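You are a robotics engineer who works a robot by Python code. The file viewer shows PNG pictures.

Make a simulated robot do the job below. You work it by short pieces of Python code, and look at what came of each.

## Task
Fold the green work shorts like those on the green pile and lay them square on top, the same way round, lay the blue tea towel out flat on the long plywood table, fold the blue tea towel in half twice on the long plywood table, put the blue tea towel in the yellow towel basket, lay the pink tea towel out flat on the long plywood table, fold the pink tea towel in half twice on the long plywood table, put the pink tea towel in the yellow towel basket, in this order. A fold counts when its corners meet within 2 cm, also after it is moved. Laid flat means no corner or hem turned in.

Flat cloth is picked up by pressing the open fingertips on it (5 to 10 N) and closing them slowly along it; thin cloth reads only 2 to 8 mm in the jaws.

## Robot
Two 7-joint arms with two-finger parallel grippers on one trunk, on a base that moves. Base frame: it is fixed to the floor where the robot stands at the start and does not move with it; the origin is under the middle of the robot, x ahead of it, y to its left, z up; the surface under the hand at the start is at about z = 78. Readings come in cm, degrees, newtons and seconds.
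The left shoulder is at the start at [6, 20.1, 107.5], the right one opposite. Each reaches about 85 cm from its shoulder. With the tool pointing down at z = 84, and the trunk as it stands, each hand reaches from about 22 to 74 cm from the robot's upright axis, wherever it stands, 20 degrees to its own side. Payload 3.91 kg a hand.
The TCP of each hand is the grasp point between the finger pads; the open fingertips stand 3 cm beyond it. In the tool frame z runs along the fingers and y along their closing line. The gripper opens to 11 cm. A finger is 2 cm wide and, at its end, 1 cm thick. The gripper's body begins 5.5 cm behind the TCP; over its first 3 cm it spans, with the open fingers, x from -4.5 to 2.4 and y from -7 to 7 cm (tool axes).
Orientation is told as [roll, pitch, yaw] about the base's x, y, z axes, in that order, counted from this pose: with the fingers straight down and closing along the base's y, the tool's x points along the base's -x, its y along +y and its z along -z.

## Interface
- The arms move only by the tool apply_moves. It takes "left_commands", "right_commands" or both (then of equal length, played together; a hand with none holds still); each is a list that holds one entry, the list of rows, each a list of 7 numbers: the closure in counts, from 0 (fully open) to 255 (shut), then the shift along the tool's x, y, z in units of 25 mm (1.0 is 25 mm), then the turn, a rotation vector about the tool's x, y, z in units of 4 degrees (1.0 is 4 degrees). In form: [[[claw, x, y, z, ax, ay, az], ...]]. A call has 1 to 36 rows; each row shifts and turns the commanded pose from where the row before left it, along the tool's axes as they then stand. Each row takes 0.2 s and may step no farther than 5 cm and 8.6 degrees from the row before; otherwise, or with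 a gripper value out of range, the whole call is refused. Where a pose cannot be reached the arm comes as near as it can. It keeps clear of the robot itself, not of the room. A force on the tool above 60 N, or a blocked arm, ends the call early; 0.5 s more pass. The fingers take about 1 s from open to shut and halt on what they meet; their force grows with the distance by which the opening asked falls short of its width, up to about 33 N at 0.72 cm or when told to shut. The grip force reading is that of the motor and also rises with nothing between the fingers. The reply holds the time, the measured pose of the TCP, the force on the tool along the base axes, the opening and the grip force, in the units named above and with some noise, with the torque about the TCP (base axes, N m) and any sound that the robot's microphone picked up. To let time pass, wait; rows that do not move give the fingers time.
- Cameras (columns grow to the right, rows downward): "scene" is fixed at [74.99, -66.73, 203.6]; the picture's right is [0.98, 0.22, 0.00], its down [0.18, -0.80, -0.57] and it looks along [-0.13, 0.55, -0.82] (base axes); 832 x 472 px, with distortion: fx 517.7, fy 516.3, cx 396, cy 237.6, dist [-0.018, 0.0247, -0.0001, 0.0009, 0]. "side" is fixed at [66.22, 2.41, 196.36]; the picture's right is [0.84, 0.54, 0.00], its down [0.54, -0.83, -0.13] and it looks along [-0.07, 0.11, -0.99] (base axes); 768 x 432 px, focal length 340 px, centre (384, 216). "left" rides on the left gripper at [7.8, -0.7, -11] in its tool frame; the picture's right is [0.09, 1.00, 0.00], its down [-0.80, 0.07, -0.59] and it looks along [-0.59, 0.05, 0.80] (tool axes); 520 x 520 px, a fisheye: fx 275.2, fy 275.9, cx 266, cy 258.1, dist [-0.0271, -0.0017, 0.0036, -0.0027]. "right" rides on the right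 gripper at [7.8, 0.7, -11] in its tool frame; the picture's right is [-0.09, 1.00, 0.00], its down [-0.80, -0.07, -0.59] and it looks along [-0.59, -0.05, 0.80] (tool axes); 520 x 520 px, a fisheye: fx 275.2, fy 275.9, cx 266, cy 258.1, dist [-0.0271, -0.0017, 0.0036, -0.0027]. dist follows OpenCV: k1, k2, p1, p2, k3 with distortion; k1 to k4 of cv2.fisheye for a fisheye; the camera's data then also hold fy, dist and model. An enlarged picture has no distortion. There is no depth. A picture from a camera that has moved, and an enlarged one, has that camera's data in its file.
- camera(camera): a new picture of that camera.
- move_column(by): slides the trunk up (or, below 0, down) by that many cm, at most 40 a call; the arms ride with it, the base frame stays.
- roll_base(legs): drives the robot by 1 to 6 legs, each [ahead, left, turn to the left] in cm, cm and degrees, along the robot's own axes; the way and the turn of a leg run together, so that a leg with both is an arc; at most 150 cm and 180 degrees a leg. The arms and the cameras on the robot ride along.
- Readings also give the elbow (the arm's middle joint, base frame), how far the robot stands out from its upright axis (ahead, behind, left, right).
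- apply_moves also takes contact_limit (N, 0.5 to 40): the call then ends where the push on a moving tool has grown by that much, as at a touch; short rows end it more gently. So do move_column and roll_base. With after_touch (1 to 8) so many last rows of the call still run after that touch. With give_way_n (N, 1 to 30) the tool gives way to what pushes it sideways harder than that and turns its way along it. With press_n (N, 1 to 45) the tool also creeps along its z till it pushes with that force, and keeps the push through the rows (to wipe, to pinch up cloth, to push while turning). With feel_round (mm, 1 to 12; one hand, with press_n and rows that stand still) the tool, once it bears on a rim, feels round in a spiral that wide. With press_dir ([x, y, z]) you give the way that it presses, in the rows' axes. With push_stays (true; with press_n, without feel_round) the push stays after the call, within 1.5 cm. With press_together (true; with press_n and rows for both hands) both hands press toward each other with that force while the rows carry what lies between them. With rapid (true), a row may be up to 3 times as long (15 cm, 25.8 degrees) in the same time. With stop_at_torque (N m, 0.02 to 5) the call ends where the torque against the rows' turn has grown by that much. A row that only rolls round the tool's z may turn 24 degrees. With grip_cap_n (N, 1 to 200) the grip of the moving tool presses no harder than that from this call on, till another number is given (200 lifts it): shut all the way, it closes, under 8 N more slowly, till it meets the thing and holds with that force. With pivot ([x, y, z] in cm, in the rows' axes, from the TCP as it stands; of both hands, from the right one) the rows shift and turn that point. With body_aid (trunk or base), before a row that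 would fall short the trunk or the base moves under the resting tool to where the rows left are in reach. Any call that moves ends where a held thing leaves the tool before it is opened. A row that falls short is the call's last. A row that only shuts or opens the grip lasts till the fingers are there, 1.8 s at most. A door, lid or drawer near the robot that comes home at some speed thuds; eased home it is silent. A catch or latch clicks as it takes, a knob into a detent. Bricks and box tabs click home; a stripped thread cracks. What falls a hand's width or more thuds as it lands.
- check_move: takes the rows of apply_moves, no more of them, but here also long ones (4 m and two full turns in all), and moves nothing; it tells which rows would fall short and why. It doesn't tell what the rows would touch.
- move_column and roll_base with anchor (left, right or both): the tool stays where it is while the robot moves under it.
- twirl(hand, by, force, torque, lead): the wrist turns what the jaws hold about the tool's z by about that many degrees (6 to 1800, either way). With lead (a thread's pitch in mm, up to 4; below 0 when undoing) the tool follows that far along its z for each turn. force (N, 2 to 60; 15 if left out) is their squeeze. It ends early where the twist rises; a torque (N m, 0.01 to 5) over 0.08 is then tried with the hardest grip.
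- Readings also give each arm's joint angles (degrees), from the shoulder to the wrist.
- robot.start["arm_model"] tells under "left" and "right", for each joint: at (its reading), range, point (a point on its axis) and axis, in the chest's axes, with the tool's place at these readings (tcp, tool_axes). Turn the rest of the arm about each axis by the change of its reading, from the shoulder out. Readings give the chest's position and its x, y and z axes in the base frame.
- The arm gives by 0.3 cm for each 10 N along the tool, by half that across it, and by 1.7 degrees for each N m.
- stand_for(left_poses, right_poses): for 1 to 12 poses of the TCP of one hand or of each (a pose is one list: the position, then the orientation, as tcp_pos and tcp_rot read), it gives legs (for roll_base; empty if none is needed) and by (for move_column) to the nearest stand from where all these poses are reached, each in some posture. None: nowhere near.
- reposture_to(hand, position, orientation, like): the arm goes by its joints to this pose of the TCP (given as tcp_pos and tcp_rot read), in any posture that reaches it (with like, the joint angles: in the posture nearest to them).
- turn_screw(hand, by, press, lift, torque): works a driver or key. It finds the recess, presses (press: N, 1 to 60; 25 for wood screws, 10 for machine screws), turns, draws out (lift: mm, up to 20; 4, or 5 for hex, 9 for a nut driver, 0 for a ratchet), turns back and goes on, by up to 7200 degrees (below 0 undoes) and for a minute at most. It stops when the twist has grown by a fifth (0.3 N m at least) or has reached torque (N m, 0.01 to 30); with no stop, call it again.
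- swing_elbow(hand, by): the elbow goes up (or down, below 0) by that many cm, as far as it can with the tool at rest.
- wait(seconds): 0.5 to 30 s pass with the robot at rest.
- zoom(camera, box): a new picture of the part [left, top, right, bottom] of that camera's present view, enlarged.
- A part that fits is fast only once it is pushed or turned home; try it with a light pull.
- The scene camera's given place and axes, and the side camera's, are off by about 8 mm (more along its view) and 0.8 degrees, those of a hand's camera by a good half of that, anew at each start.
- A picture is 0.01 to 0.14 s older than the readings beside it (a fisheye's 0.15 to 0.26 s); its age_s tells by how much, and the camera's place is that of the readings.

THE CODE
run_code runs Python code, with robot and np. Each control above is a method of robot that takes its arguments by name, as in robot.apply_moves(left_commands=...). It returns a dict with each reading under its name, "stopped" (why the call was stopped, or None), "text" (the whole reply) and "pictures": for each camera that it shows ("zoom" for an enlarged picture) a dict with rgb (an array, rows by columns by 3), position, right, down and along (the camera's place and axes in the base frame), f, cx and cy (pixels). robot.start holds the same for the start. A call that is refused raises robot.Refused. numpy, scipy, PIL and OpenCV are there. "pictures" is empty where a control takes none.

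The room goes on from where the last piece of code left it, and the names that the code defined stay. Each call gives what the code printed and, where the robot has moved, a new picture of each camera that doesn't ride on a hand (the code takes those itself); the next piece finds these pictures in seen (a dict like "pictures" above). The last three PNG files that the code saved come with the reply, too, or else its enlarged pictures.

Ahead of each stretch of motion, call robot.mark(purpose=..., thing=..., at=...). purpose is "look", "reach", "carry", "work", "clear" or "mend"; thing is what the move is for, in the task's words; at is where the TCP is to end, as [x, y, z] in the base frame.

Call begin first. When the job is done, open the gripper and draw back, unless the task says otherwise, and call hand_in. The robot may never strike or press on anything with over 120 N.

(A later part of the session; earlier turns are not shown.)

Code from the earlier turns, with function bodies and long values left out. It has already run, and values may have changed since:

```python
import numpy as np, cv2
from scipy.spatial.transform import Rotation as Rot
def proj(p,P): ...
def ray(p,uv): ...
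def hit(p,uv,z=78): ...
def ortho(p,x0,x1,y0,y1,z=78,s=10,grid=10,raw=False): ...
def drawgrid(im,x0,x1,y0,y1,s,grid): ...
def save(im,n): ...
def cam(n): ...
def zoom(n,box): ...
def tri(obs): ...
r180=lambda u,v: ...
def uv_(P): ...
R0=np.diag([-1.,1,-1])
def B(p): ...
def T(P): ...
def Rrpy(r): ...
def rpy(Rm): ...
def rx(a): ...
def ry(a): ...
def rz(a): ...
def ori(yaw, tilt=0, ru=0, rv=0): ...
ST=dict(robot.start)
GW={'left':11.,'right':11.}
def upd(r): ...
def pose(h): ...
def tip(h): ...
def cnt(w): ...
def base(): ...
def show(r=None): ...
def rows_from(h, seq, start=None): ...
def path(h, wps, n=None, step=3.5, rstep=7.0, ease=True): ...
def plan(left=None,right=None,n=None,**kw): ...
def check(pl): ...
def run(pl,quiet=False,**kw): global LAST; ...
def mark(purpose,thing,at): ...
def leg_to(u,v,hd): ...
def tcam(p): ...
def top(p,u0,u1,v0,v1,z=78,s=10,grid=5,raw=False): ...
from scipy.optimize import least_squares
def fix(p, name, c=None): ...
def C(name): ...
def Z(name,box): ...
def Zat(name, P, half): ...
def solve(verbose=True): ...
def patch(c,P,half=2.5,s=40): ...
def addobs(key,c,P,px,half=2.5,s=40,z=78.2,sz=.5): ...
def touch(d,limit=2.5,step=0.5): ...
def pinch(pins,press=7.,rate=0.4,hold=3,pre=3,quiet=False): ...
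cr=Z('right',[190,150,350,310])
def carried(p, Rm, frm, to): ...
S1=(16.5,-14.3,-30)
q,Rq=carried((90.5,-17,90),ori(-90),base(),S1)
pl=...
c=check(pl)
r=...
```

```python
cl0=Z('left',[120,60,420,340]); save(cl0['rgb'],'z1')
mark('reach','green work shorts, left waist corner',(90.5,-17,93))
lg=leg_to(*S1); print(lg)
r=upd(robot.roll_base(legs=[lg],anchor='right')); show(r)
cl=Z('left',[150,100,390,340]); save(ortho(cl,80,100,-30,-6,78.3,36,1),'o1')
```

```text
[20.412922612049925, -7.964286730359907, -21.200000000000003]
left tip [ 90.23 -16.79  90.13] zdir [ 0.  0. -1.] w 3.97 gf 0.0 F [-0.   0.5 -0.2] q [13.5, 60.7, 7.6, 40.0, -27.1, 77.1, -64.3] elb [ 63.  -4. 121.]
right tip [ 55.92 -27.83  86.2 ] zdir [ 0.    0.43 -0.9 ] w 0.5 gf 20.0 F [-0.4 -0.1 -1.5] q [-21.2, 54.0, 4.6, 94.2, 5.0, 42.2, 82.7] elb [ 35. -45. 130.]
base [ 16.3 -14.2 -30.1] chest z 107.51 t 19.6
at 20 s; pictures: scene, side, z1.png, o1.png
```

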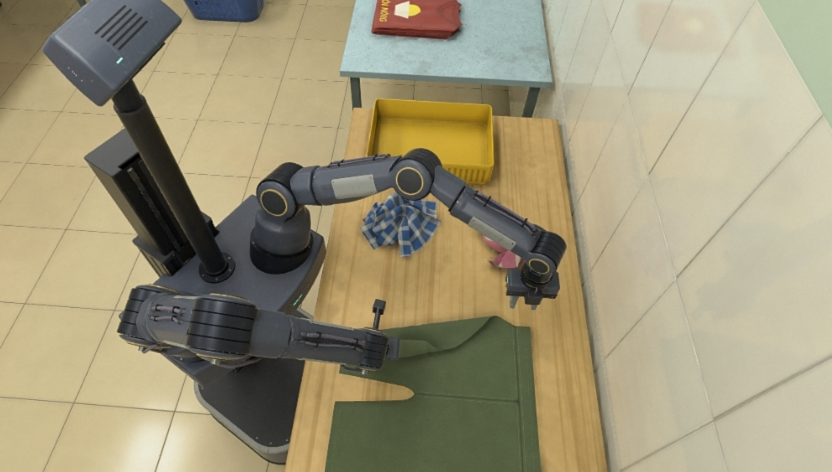

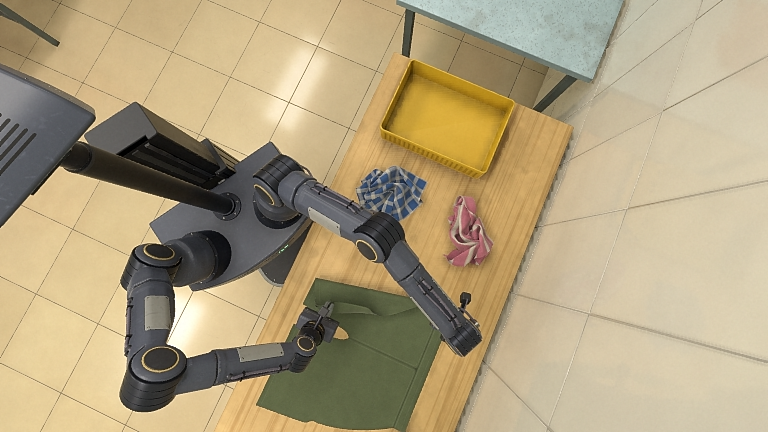

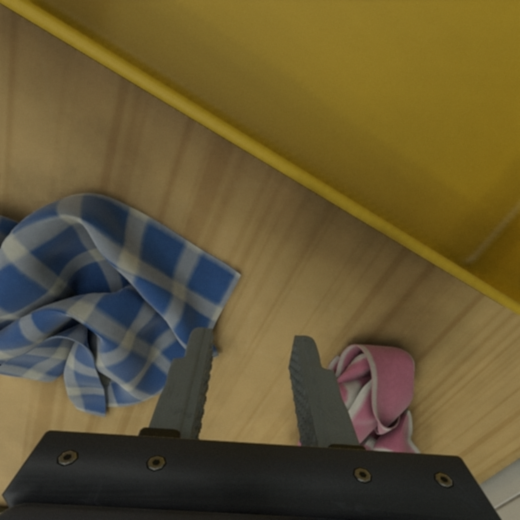

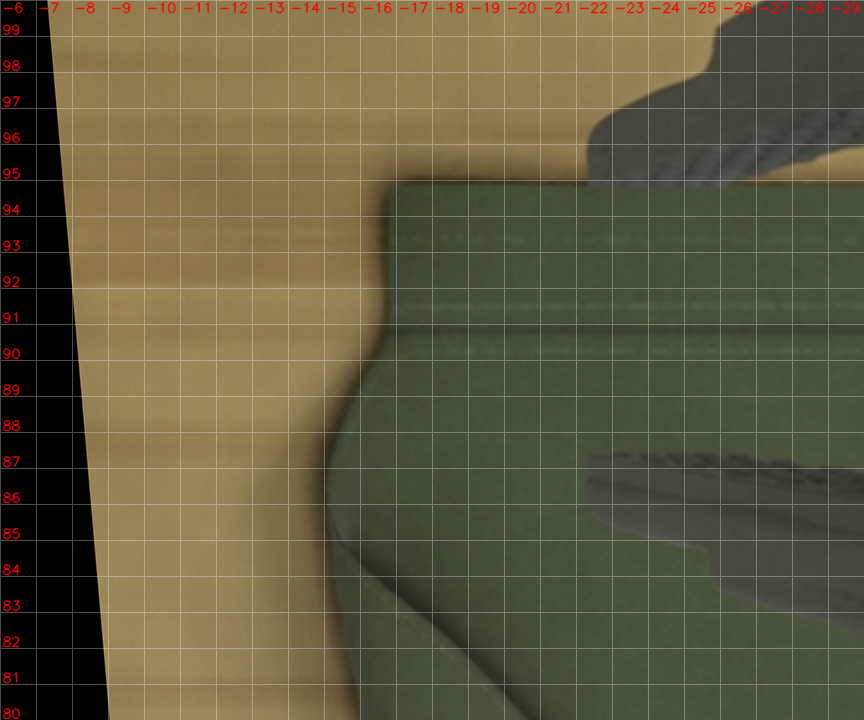

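```python
pl=plan(left=[((91.7,-18.0,81),None,None),((91.7,-18.0,79.0),None,None)],step=2.5); c=check(pl)
if 'every row' in c['text']:
    mark('reach','green work shorts, left waist corner',(91.7,-18,81.4))
    run(pl); r=pinch({'left':(-1,0,0)},pre=6)
    save(Z('left',[190,150,350,310])['rgb'],'z1'); save(Zat('scene',(88,-20,79),50)['rgb'],'z2')
```

```text
7 rows: every row is in reach
left tip [ 91.66 -18.02  78.98] zdir [-0. -0. -1.] w 3.97 gf 0.0 F [-0.   0.4 -0.2] q [15.4, 75.1, 6.6, 30.5, -27.3, 71.3, -65.7] elb [ 64.  -6. 113.]
right tip [ 55.95 -27.87  86.2 ] zdir [ 0.    0.43 -0.9 ] w 0.5 gf 19.9 F [-0.3 -0.2 -1.6] q [-21.2, 54.0, 4.6, 94.1, 5.0, 42.2, 82.7] elb [ 35. -45. 130.]
base [ 16.3 -14.2 -30.1] chest z 107.51 t 21.5
left tip [ 90.07 -18.04  78.36] zdir [ 0.01  0.   -1.  ] w 0.4 gf 10.7 F [ 1.8 -0.8  6.2] q [15.5, 71.4, 5.8, 40.3, -27.8, 65.3, -62.5] elb [ 64.  -5. 115.]
right tip [ 55.93 -27.88  86.21] zdir [ 0.    0.43 -0.9 ] w 0.5 gf 19.7 F [-0.4 -0.2 -1.6] q [-21.2, 54.0, 4.6, 94.1, 5.0, 42.3, 82.7] elb [ 35. -45. 130.]
base [ 16.3 -14.2 -30.1] chest z 107.52 t 25.6
at 26 s; pictures: scene, side, z1.png, z2.png
```

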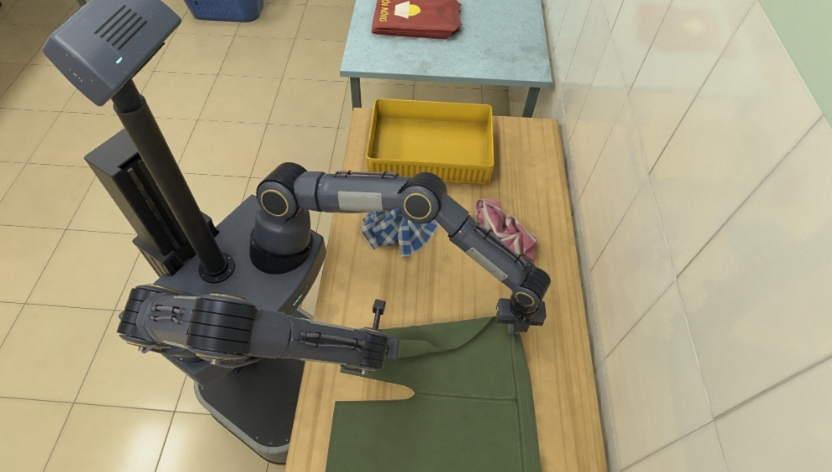

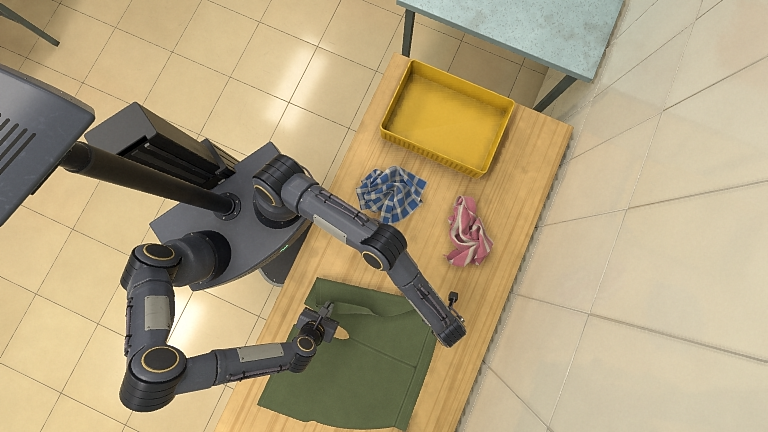

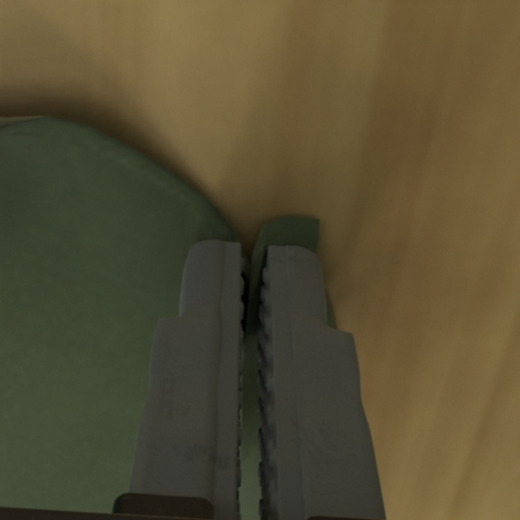

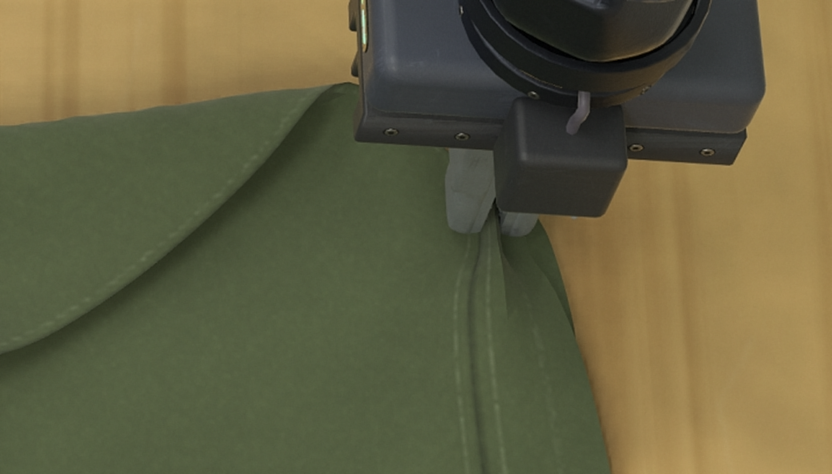

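```python
pl=plan(left=[((89.8,-18.8,82),None,0),((88.5,-22.5,89),ori(-90,ru=20,rv=20),0)],right=[((52,-33.5,95),ori(-90,ru=35),0)],step=2.0); c=check(pl)
if 'every row' in c['text']:
    mark('work','green work shorts, first fold',(88,-23,92))
    run(pl)
    save(Zat('scene',(70,-30,82),150)['rgb'],'z2')
    save(ortho(Z('side',[240,215,470,432]),40,100,-75,5,78.2,12,5),'o1')
```

```text
8 rows: every row is in reach
left tip [ 88.33 -22.49  88.69] zdir [ 0.32  0.34 -0.88] w 0.37 gf 9.9 F [-0.2  0.2 -0.4] q [-7.0, 63.1, -10.1, 54.2, -43.1, 65.1, -35.3] elb [ 58. -13. 123.]
right tip [ 51.97 -33.53  95.  ] zdir [-0.    0.58 -0.82] w 0.5 gf 20.3 F [-0.2 -0.2 -2.1] q [-8.4, 39.8, 9.6, 98.0, 10.8, 56.3, 72.4] elb [ 27. -50. 133.]
base [ 16.3 -14.2 -30.1] chest z 107.51 t 27.7
at 29 s; pictures: scene, side, z2.png, o1.png
```

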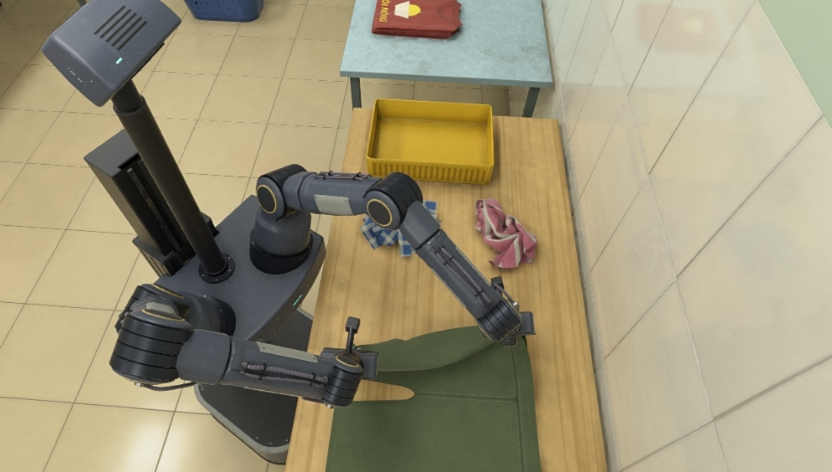

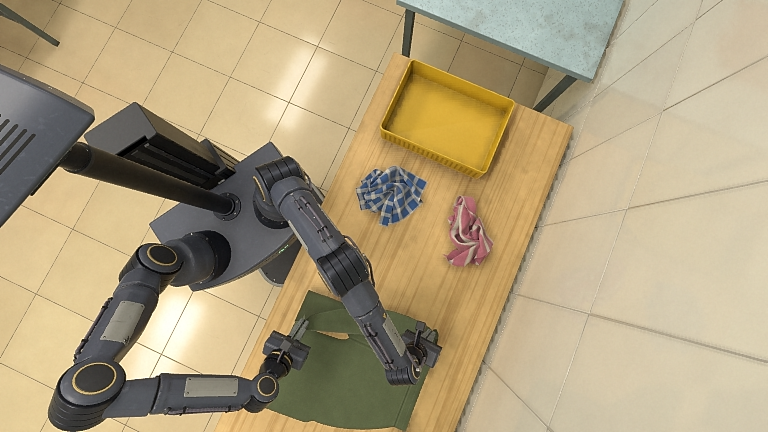

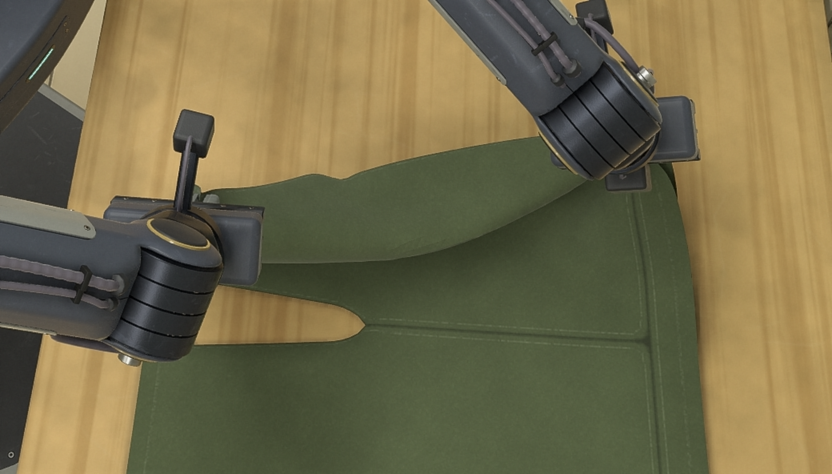

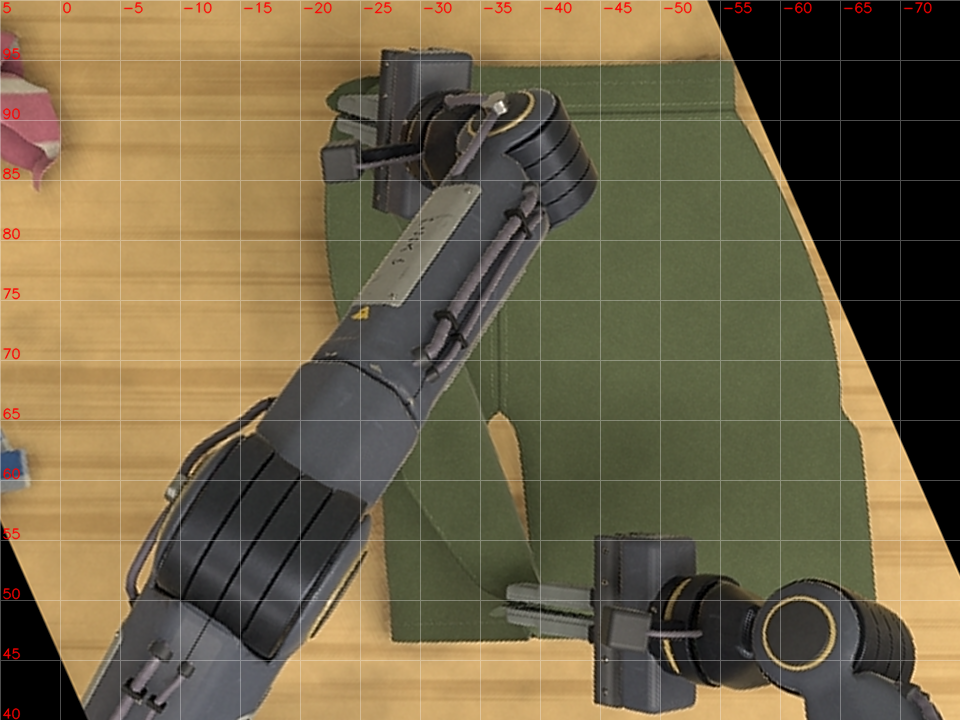

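```python
b=base(); mark('work','green work shorts, first fold',(88,-48.5,92))
r=upd(robot.roll_base(legs=[leg_to(b[0],b[1]-26,b[2])])); show(r)
save(Zat('scene',(70,-40,82),150)['rgb'],'z2')
save(ortho(Z('side',[240,215,470,432]),40,100,-75,5,78.2,12,5),'o1')
cl=C('left'); cr=C('right'); save(np.hstack([cl['rgb'],cr['rgb']]),'z1')
```

```text
left tip [ 88.33 -48.41  88.62] zdir [ 0.32  0.34 -0.88] w 0.37 gf 9.5 F [-0.5  0.6 -0.4] q [-6.9, 63.2, -10.1, 54.1, -43.0, 65.1, -35.5] elb [ 58. -39. 123.]
right tip [ 51.96 -59.45  94.97] zdir [ 0.    0.58 -0.82] w 0.5 gf 19.6 F [-0.6 -0.2 -2.5] q [-8.4, 39.8, 9.6, 97.9, 10.8, 56.2, 72.4] elb [ 27. -76. 133.]
base [ 16.3 -39.7 -30.3] chest z 107.51 t 32.0
at 33 s; pictures: scene, side, z2.png, o1.png, z1.png
```

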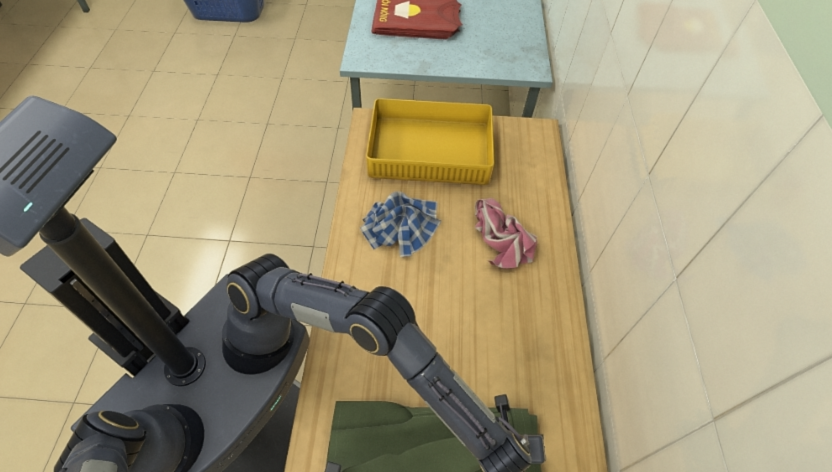

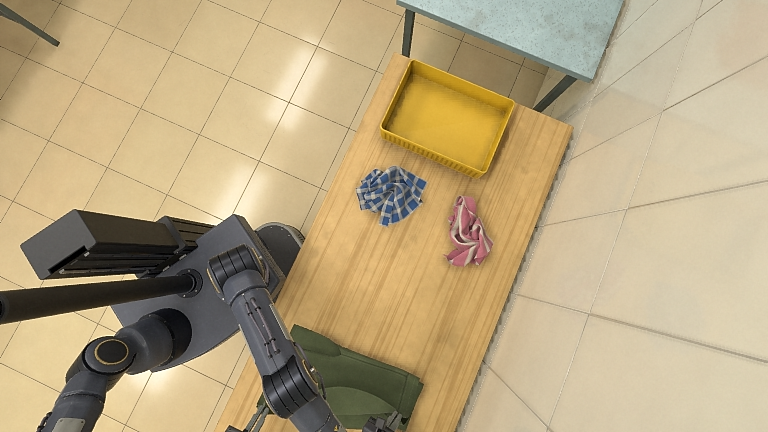

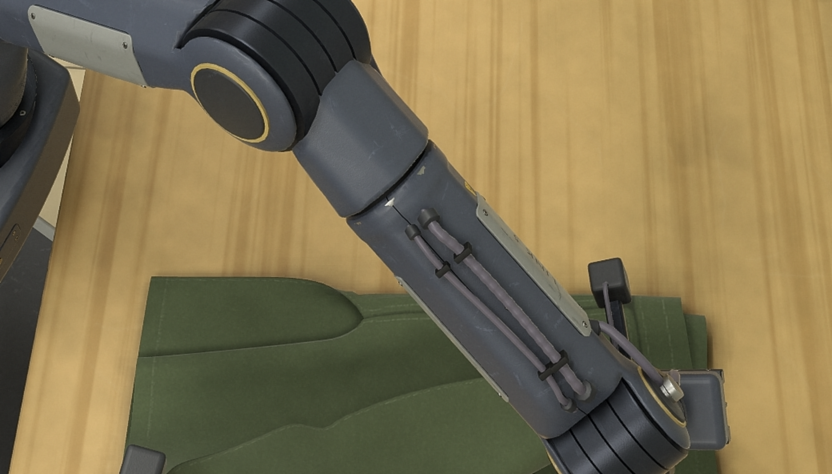

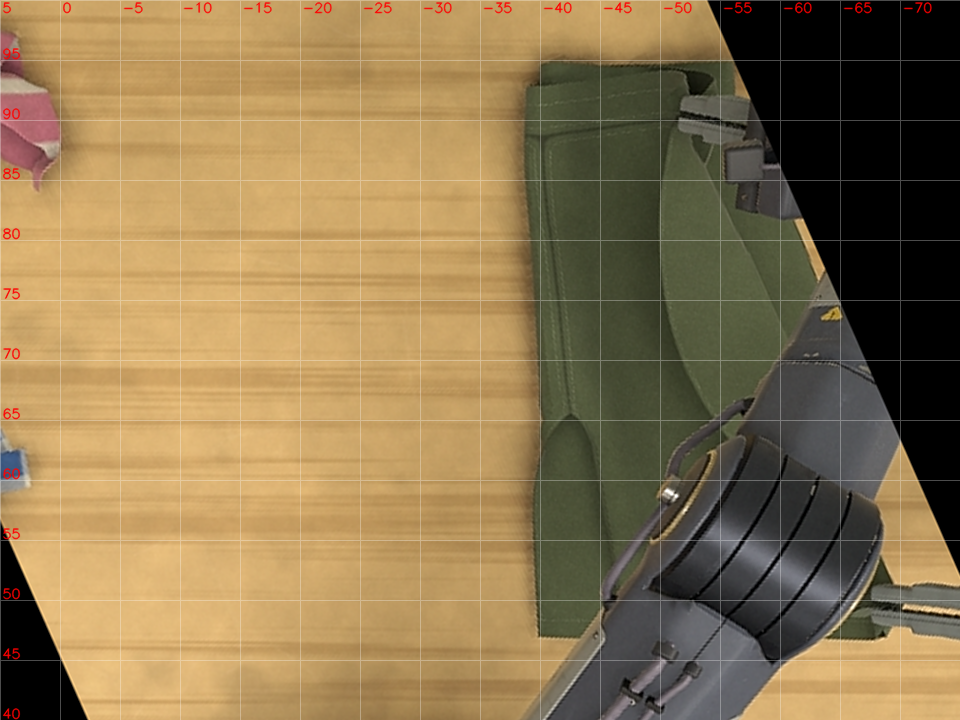

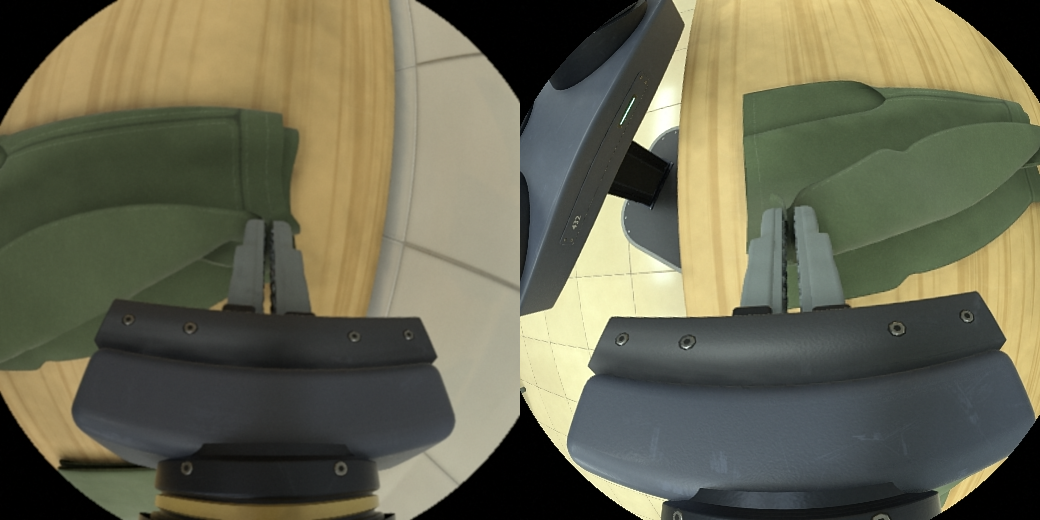

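```python
def oz(az,ru,yaw=-90): return rz(az)@rx(ru)@rz(yaw)@R0
pl=plan(left=[((89.5,-41,95.5),oz(-30,50),0),((90.3,-31.8,95),oz(-30,75),0)],right=[((51.7,-46,103),oz(0,65),0),((50.8,-29,103.5),oz(0,90),0)],step=2.5); c=check(pl)
# own arm model, for clearances
AM=robot.start['arm_model']
def fk(h,q,bs=None,cz=None):
    m=AM[h]; M=np.eye(4); pts=[]
    for a,p0,ax,qq in zip(m['at'],m['point'],m['axis'],q):
        p0=np.array(p0); pts.append(M[:3,:3]@p0+M[:3,3]); Rr=Rot.from_rotvec(np.array(ax)/np.linalg.norm(ax)*np.radians(qq-a)).as_matrix()
        E=np.eye(4); E[:3,:3]=Rr; E[:3,3]=p0-Rr@p0; M=M@E
    tcp=M[:3,:3]@np.array(m['tcp'])+M[:3,3]; Rm=M[:3,:3]@np.array(m['tool_axes']).T
    bs=base() if bs is None else bs; o=np.array([bs[0],bs[1],ST['chest position'][2] if cz is None else cz]); Rb=rz(bs[2])
    return Rb@tcp+o,Rb@Rm,np.array([Rb@p+o for p in pts])
def ik(h,tp,Rm,q0=None,bs=None,cz=None):
    q0=np.array(ST[h+'_joint angles'] if q0 is None else q0,float); rg=np.array(AM[h]['range']); tc=np.asarray(tp,float)-3*Rm[:,2]
    def f(q):
        p,Rq,_=fk(h,q,bs,cz); return np.concatenate([p-tc,20*Rot.from_matrix(Rq@Rm.T).as_rotvec(),0.003*(q-q0)])
    s=least_squares(f,np.clip(q0,rg[:,0]+.1,rg[:,1]-.1),bounds=(rg[:,0],rg[:,1])); return s.x,float(np.linalg.norm(s.fun[:6]))
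def spheres(h,q,bs=None,cz=None):
    p,Rm,J=fk(h,q,bs,cz); S=[]
    for a,b,r in((J[1],J[3],5.5),(J[3],J[5],5),(J[5],p-9*Rm[:,2],4.5)):
        for t in np.linspace(0,1,9): S.append([*(a+(b-a)*t),r])
    S.append([*J[3],7.5])
    for l,r in(((8.5,0,-12),2.8),((0,5,-7.5),2.8),((0,-5,-7.5),2.8),((-3,0,-9),3),((0,0,-3),2),((0,0,1.5),1.5)): S.append([*(p+Rm@np.array(l)),r])
    return np.array(S)
def clear(pl,every=2,bs=None,q=None):
    q=dict(q) if q else {h:np.array(ST[h+'_joint angles']) for h in('left','right')}; out=[]; n=len(next(iter(pl.values())))
    for i in sorted(set(list(range(0,n,every))+[n-1])):
        e=0
        for h in pl: q[h],ee=ik(h,pl[h][i][0],pl[h][i][1],q[h],bs); e=max(e,ee)
        a=spheres('left',q['left'],bs); b=spheres('right',q['right'],bs)
        d=np.linalg.norm(a[:,None,:3]-b[None,:,:3],axis=2)-a[:,None,3]-b[None,:,3]
        out.append((i,round(float(d.min()),1),round(e,1)))
    print('row, arm-arm gap, ik err',out); print({h:np.round(q[h]) for h in q}); return q
print(fk('left',ST['left_joint angles'])[0],pose('left')[0])
q=clear(pl)
```

```text
16 rows: every row is in reach
[ 86.96603013 -49.23216582  91.55301335] [ 87.38409734 -49.43442456  91.27      ]
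row, arm-arm gap, ik err [(0, 14.0, 0.0), (2, 11.9, 0.0), (4, 9.7, 0.0), (6, 7.9, 0.0), (8, 6.4, 0.0), (10, 4.1, 0.0), (12, 2.2, 0.0), (14, 0.7, 0.0), (15, 0.2, 0.0)]
{'left': array([-11.,  68., -30.,  66., -73.,  75., -51.]), 'right': array([ -4.,  73.,  44., 103.,  56.,  37.,  41.])}
at 33 s; pictures: scene, side
```

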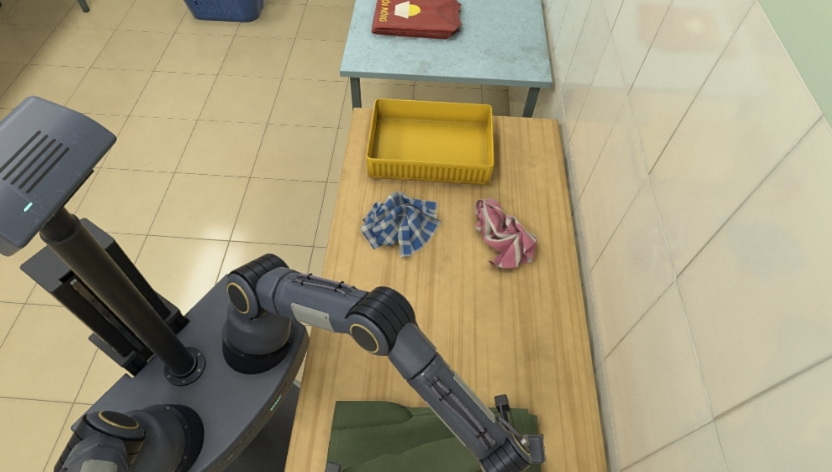

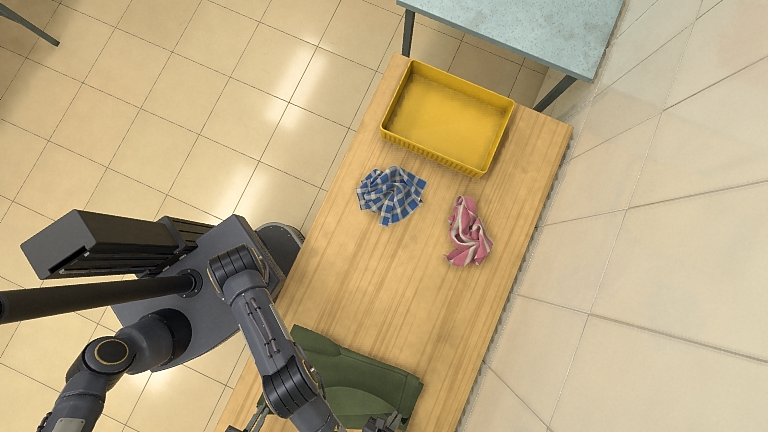

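```python
pl=plan(left=[((89.5,-41,95.5),oz(-35,50),0),((90.3,-31.8,95),oz(-42,65),0)],right=[((51.7,-46,101.5),oz(0,65),0),((50.5,-27,100),oz(0,88),0)],step=2.5); c=check(pl); q=clear(pl)
if 'every row' in c['text']:
    mark('mend','green work shorts, first fold',(89,-34,96))
    run(pl)
    save(Zat('scene',(70,-36,85),150)['rgb'],'z2')
    save(ortho(Z('side',[240,215,470,432]),40,100,-75,5,78.2,12,5),'o1')
    cl=C('left'); cr=C('right'); save(np.hstack([cl['rgb'],cr['rgb']]),'z1')
```

```text
16 rows: every row is in reach
row, arm-arm gap, ik err [(0, 14.0, 0.0), (2, 11.9, 0.0), (4, 9.9, 0.0), (6, 8.6, 0.0), (8, 7.2, 0.0), (10, 6.4, 0.0), (12, 6.3, 0.0), (14, 5.7, 0.0), (15, 5.5, 0.0)]
{'left': array([-12.,  57., -28.,  80., -79.,  60., -51.]), 'right': array([ -5.,  79.,  45., 102.,  53.,  33.,  39.])}
left tip [ 90.27 -31.72  94.91] zdir [ 0.61  0.67 -0.42] w 0.37 gf 9.8 F [-0.6 -0.1 -0.2] q [-13.1, 56.7, -28.9, 81.2, -79.1, 59.4, -50.3] elb [ 56. -39. 127.]
right tip [ 50.54 -26.99 100.  ] zdir [-0.    1.   -0.03] w 0.5 gf 20.1 F [-1.3 -2.  -4.4] q [-5.3, 78.7, 44.8, 102.4, 54.3, 31.9, 38.1] elb [ 40. -76. 115.]
base [ 16.3 -39.7 -30.3] chest z 107.56 t 36.2
at 38 s; pictures: scene, side, z2.png, o1.png, z1.png
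```

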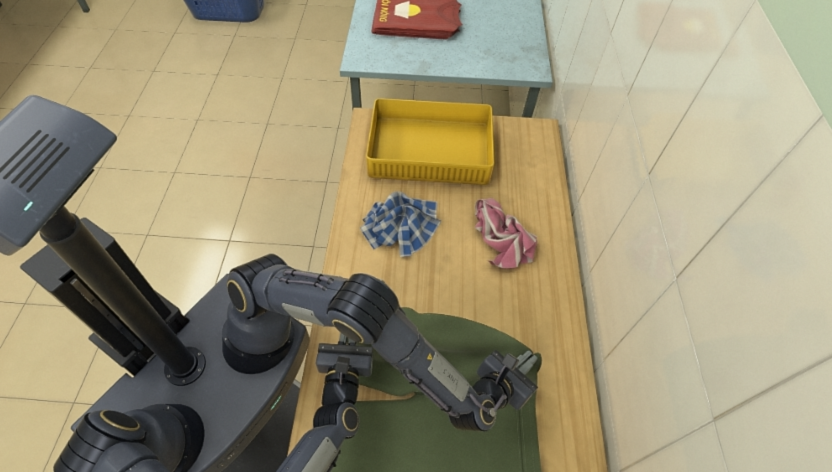

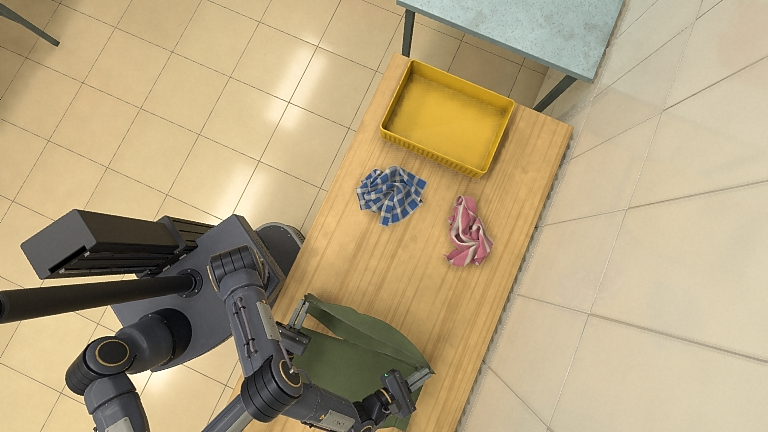

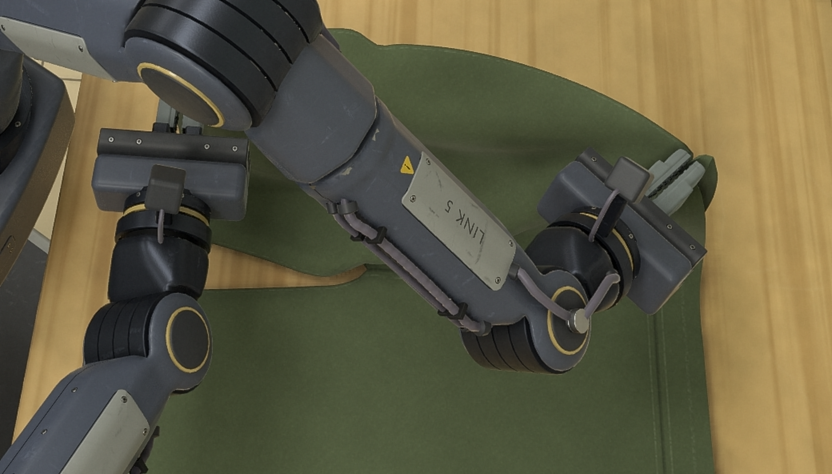

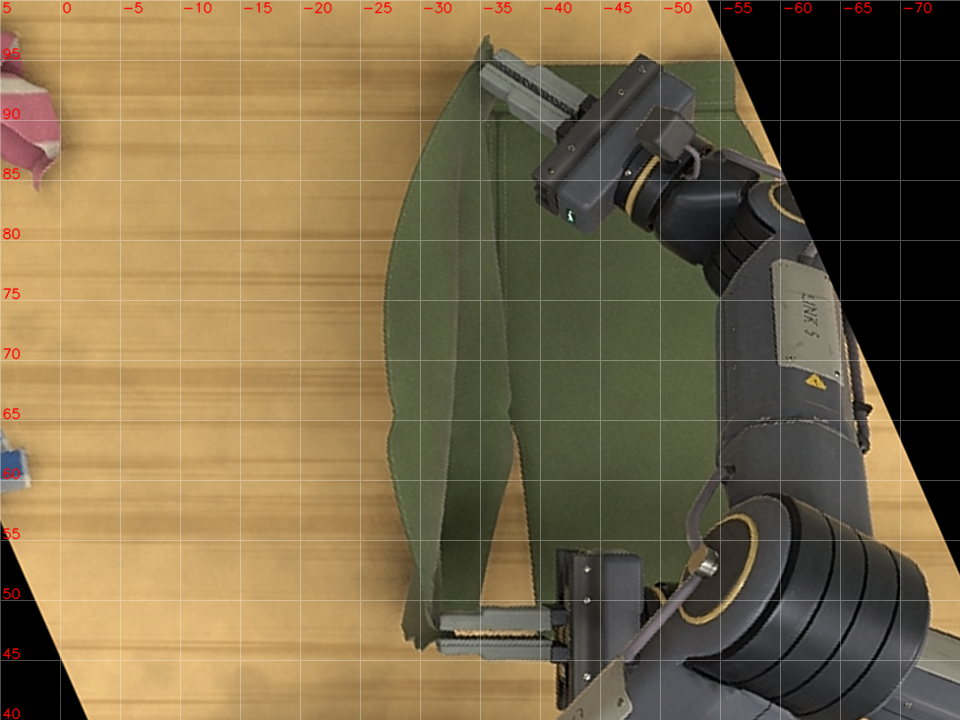

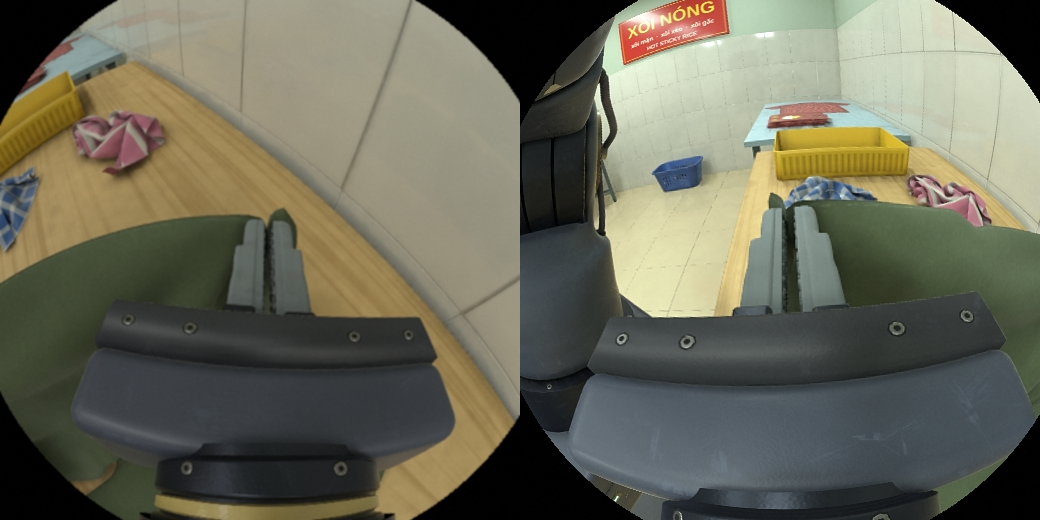

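```python
pl=plan(left=[((90.2,-38,93),oz(-42,65),0),((90.1,-47,84.5),oz(-42,58),0),((90.1,-52.2,80.3),oz(-42,50),0)],right=[((50.5,-42,97),oz(0,80),0),((51,-57.5,85.5),oz(0,62),0),((51.3,-63.6,80.3),oz(0,50),0)],step=2.2)
def taut(pl,D,move='right'):
    o='left' if move=='right' else 'right'
    for i,((a,Ra,wa),(b,_,_)) in enumerate(zip(pl[move],pl[o])):
        d=a-b; a=a.copy(); a[0]=b[0]+np.sign(d[0])*np.sqrt(D*D-d[1]**2-d[2]**2); pl[move][i]=(a,Ra,wa)
taut(pl,40.6)
for (a,_,_),(b,_,_) in list(zip(pl['left'],pl['right']))[::2]: print(np.round(a,1),np.round(b,1),round(a[2]-78.4-(a[1]+36.5),1),round(b[2]-78.4-(b[1]+36.5),1))
c=check(pl); q=clear(pl,3)
```

```text
[ 90.3 -32.2  94.8] [ 50.2 -27.8 100. ] 12.1 12.8
[ 90.2 -34.4  94.3] [ 50.1 -31.6  99.6] 13.8 16.3
[ 90.2 -36.8  93.5] [ 50.  -35.8  98.8] 15.4 19.7
[ 90.2 -39.   92.5] [ 49.9 -39.8  97.7] 16.5 22.6
[ 90.2 -40.9  91. ] [ 50.  -43.6  96.4] 16.9 25.1
[ 90.1 -42.7  89.1] [ 50.1 -47.1  94.3] 16.9 26.5
[ 90.1 -44.4  87.1] [ 50.2 -50.5  91.7] 16.6 27.2
[ 90.1 -46.2  85.2] [ 50.4 -53.7  88.7] 16.5 27.6
[ 90.1 -48.1  83.5] [ 50.6 -57.   85.9] 16.8 28.0
[ 90.1 -50.1  81.9] [ 50.8 -60.3  83.2] 17.1 28.6
[ 90.1 -51.8  80.6] [ 51.1 -63.   80.8] 17.5 28.9
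22 rows: every row is in reach
row, arm-arm gap, ik err [(0, 5.6, 0.0), (3, 7.6, 0.0), (6, 8.8, 0.0), (9, 9.9, 0.0), (12, 11.1, 0.0), (15, 12.6, 0.0), (18, 14.1, 0.0), (21, 14.6, 0.0)]
{'left': array([ -9.,  90., -12.,  30., -61.,  74., -68.]), 'right': array([ 9., 64.,  8., 87., 18., 56., 47.])}
at 38 s; pictures: scene, side
```

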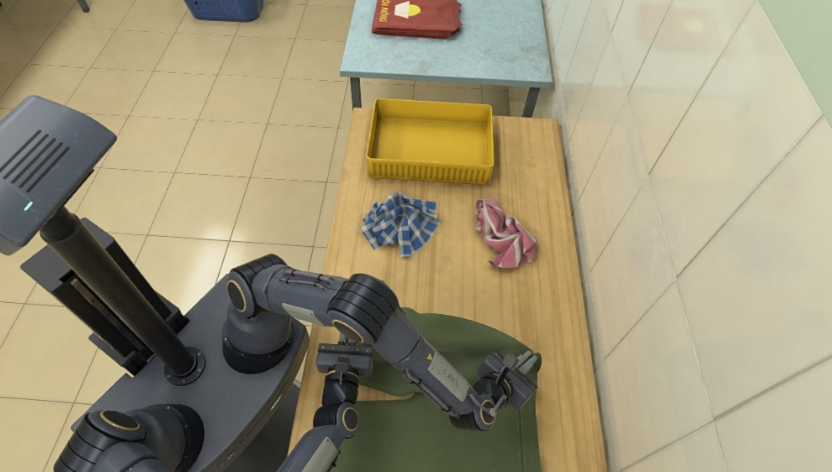

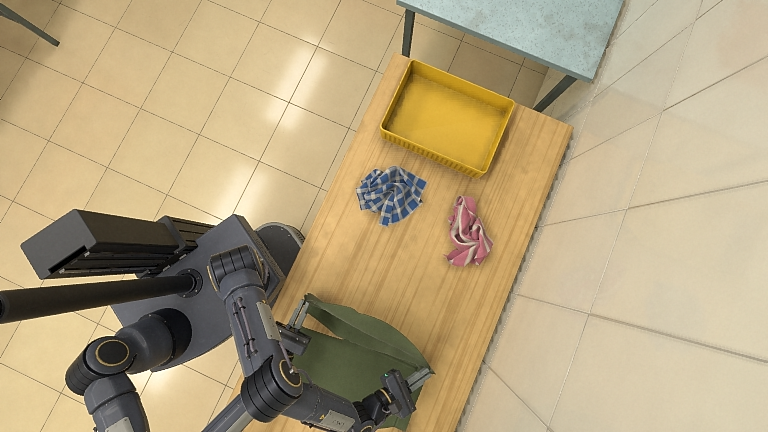

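```python
mark('work','green work shorts, first fold',(89,-54,82))
r=run({h:s[:-2] for h,s in pl.items()})
save(ortho(Z('side',[240,215,470,432]),40,100,-75,-25,78.6,14,5),'o1')
cl=Z('left',[110,60,420,370]); cr=Z('right',[110,60,420,370]); save(np.hstack([cl['rgb'],cr['rgb']]),'z1')
save(np.hstack([ortho(cl,78,100,-64,-32,78.5,20,2),ortho(cr,42,64,-72,-40,78.5,20,2)]),'o2')
```

```text
left tip [ 90.07 -51.16  81.28] zdir [ 0.52  0.58 -0.62] w 0.37 gf 10.3 F [-0.7 -0.2 -0.1] q [-10.5, 85.9, -14.4, 38.0, -61.6, 72.0, -64.7] elb [ 58. -47. 112.]
right tip [ 50.92 -61.92  81.88] zdir [ 0.    0.8  -0.59] w 0.5 gf 20.2 F [-0.2  0.1 -3.3] q [9.3, 62.1, 9.6, 90.9, 20.7, 56.2, 46.0] elb [ 32. -84. 121.]
base [ 16.3 -39.7 -30.3] chest z 107.57 t 42.4
at 43 s; pictures: scene, side, o1.png, z1.png, o2.png
```

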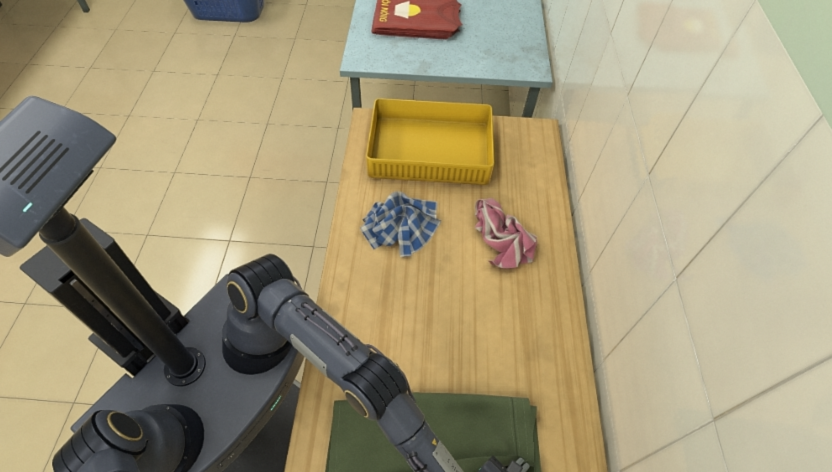

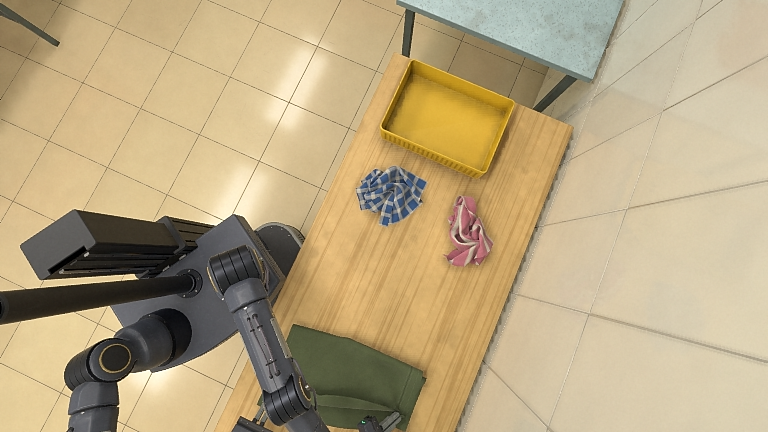

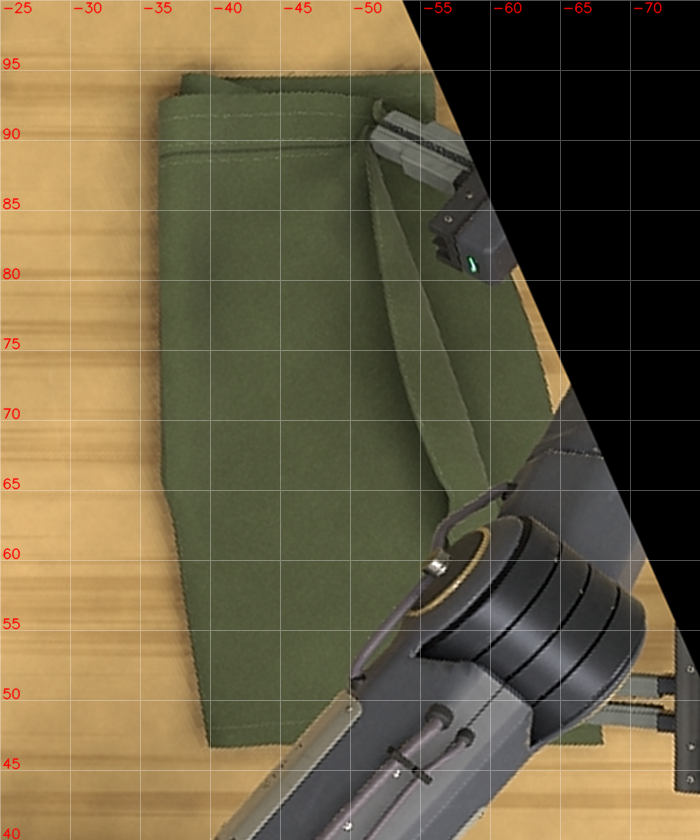

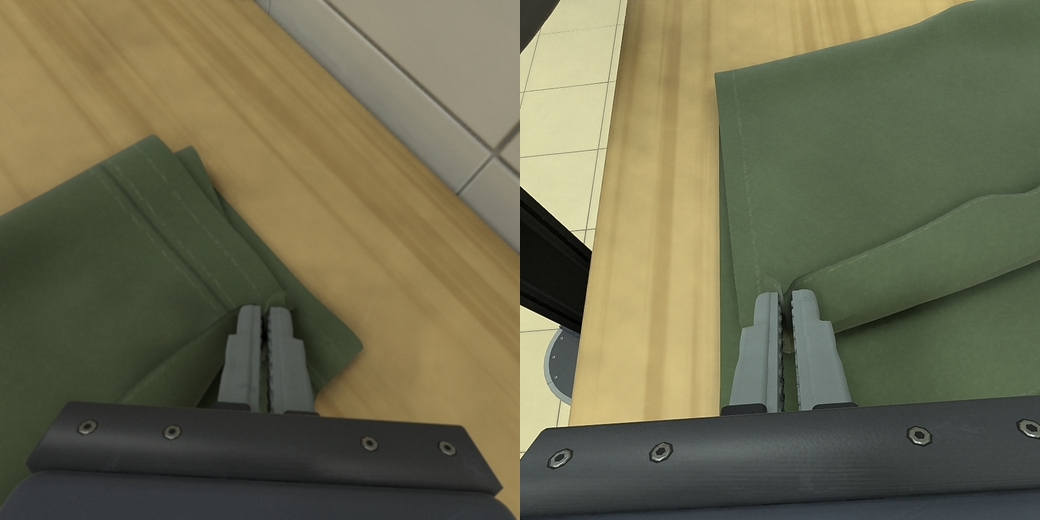

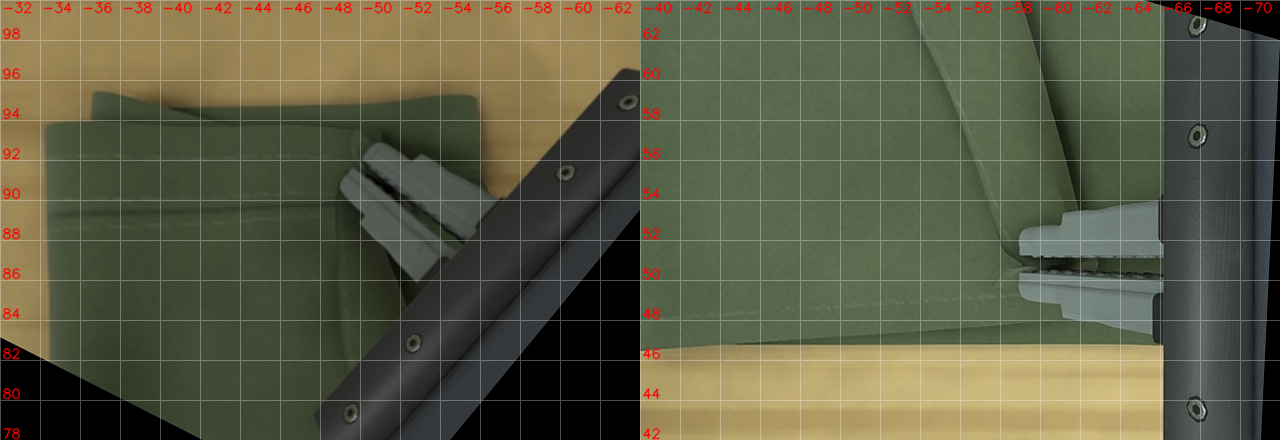

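```python
pl=plan(left=[((90.9,-52.8,80.0),oz(-42,50),0)],right=[((50.8,-64.2,80.0),oz(0,52),0)],step=0.8); c=check(pl)
r=run(pl)
save(ortho(Z('side',[240,215,470,432]),40,100,-75,-25,78.6,14,5),'o1')
cl=Z('left',[110,60,420,370]); cr=Z('right',[110,60,420,370]); save(np.hstack([cl['rgb'],cr['rgb']]),'z1')
```

```text
6 rows: every row is in reach
left tip [ 90.86 -52.89  80.07] zdir [ 0.51  0.57 -0.64] w 0.4 gf 10.5 F [-2.6 -0.5  2.1] q [-9.0, 91.9, -12.9, 26.1, -60.0, 74.9, -70.4] elb [ 58. -47. 108.]
right tip [ 50.9  -64.13  80.07] zdir [ 0.    0.79 -0.61] w 0.5 gf 19.6 F [ 0.7  1.2 -0.2] q [10.4, 64.0, 8.0, 87.7, 19.0, 57.5, 44.6] elb [ 32. -84. 120.]
base [ 16.3 -39.7 -30.3] chest z 107.57 t 44.9
at 45 s; pictures: scene, side, o1.png, z1.png
```

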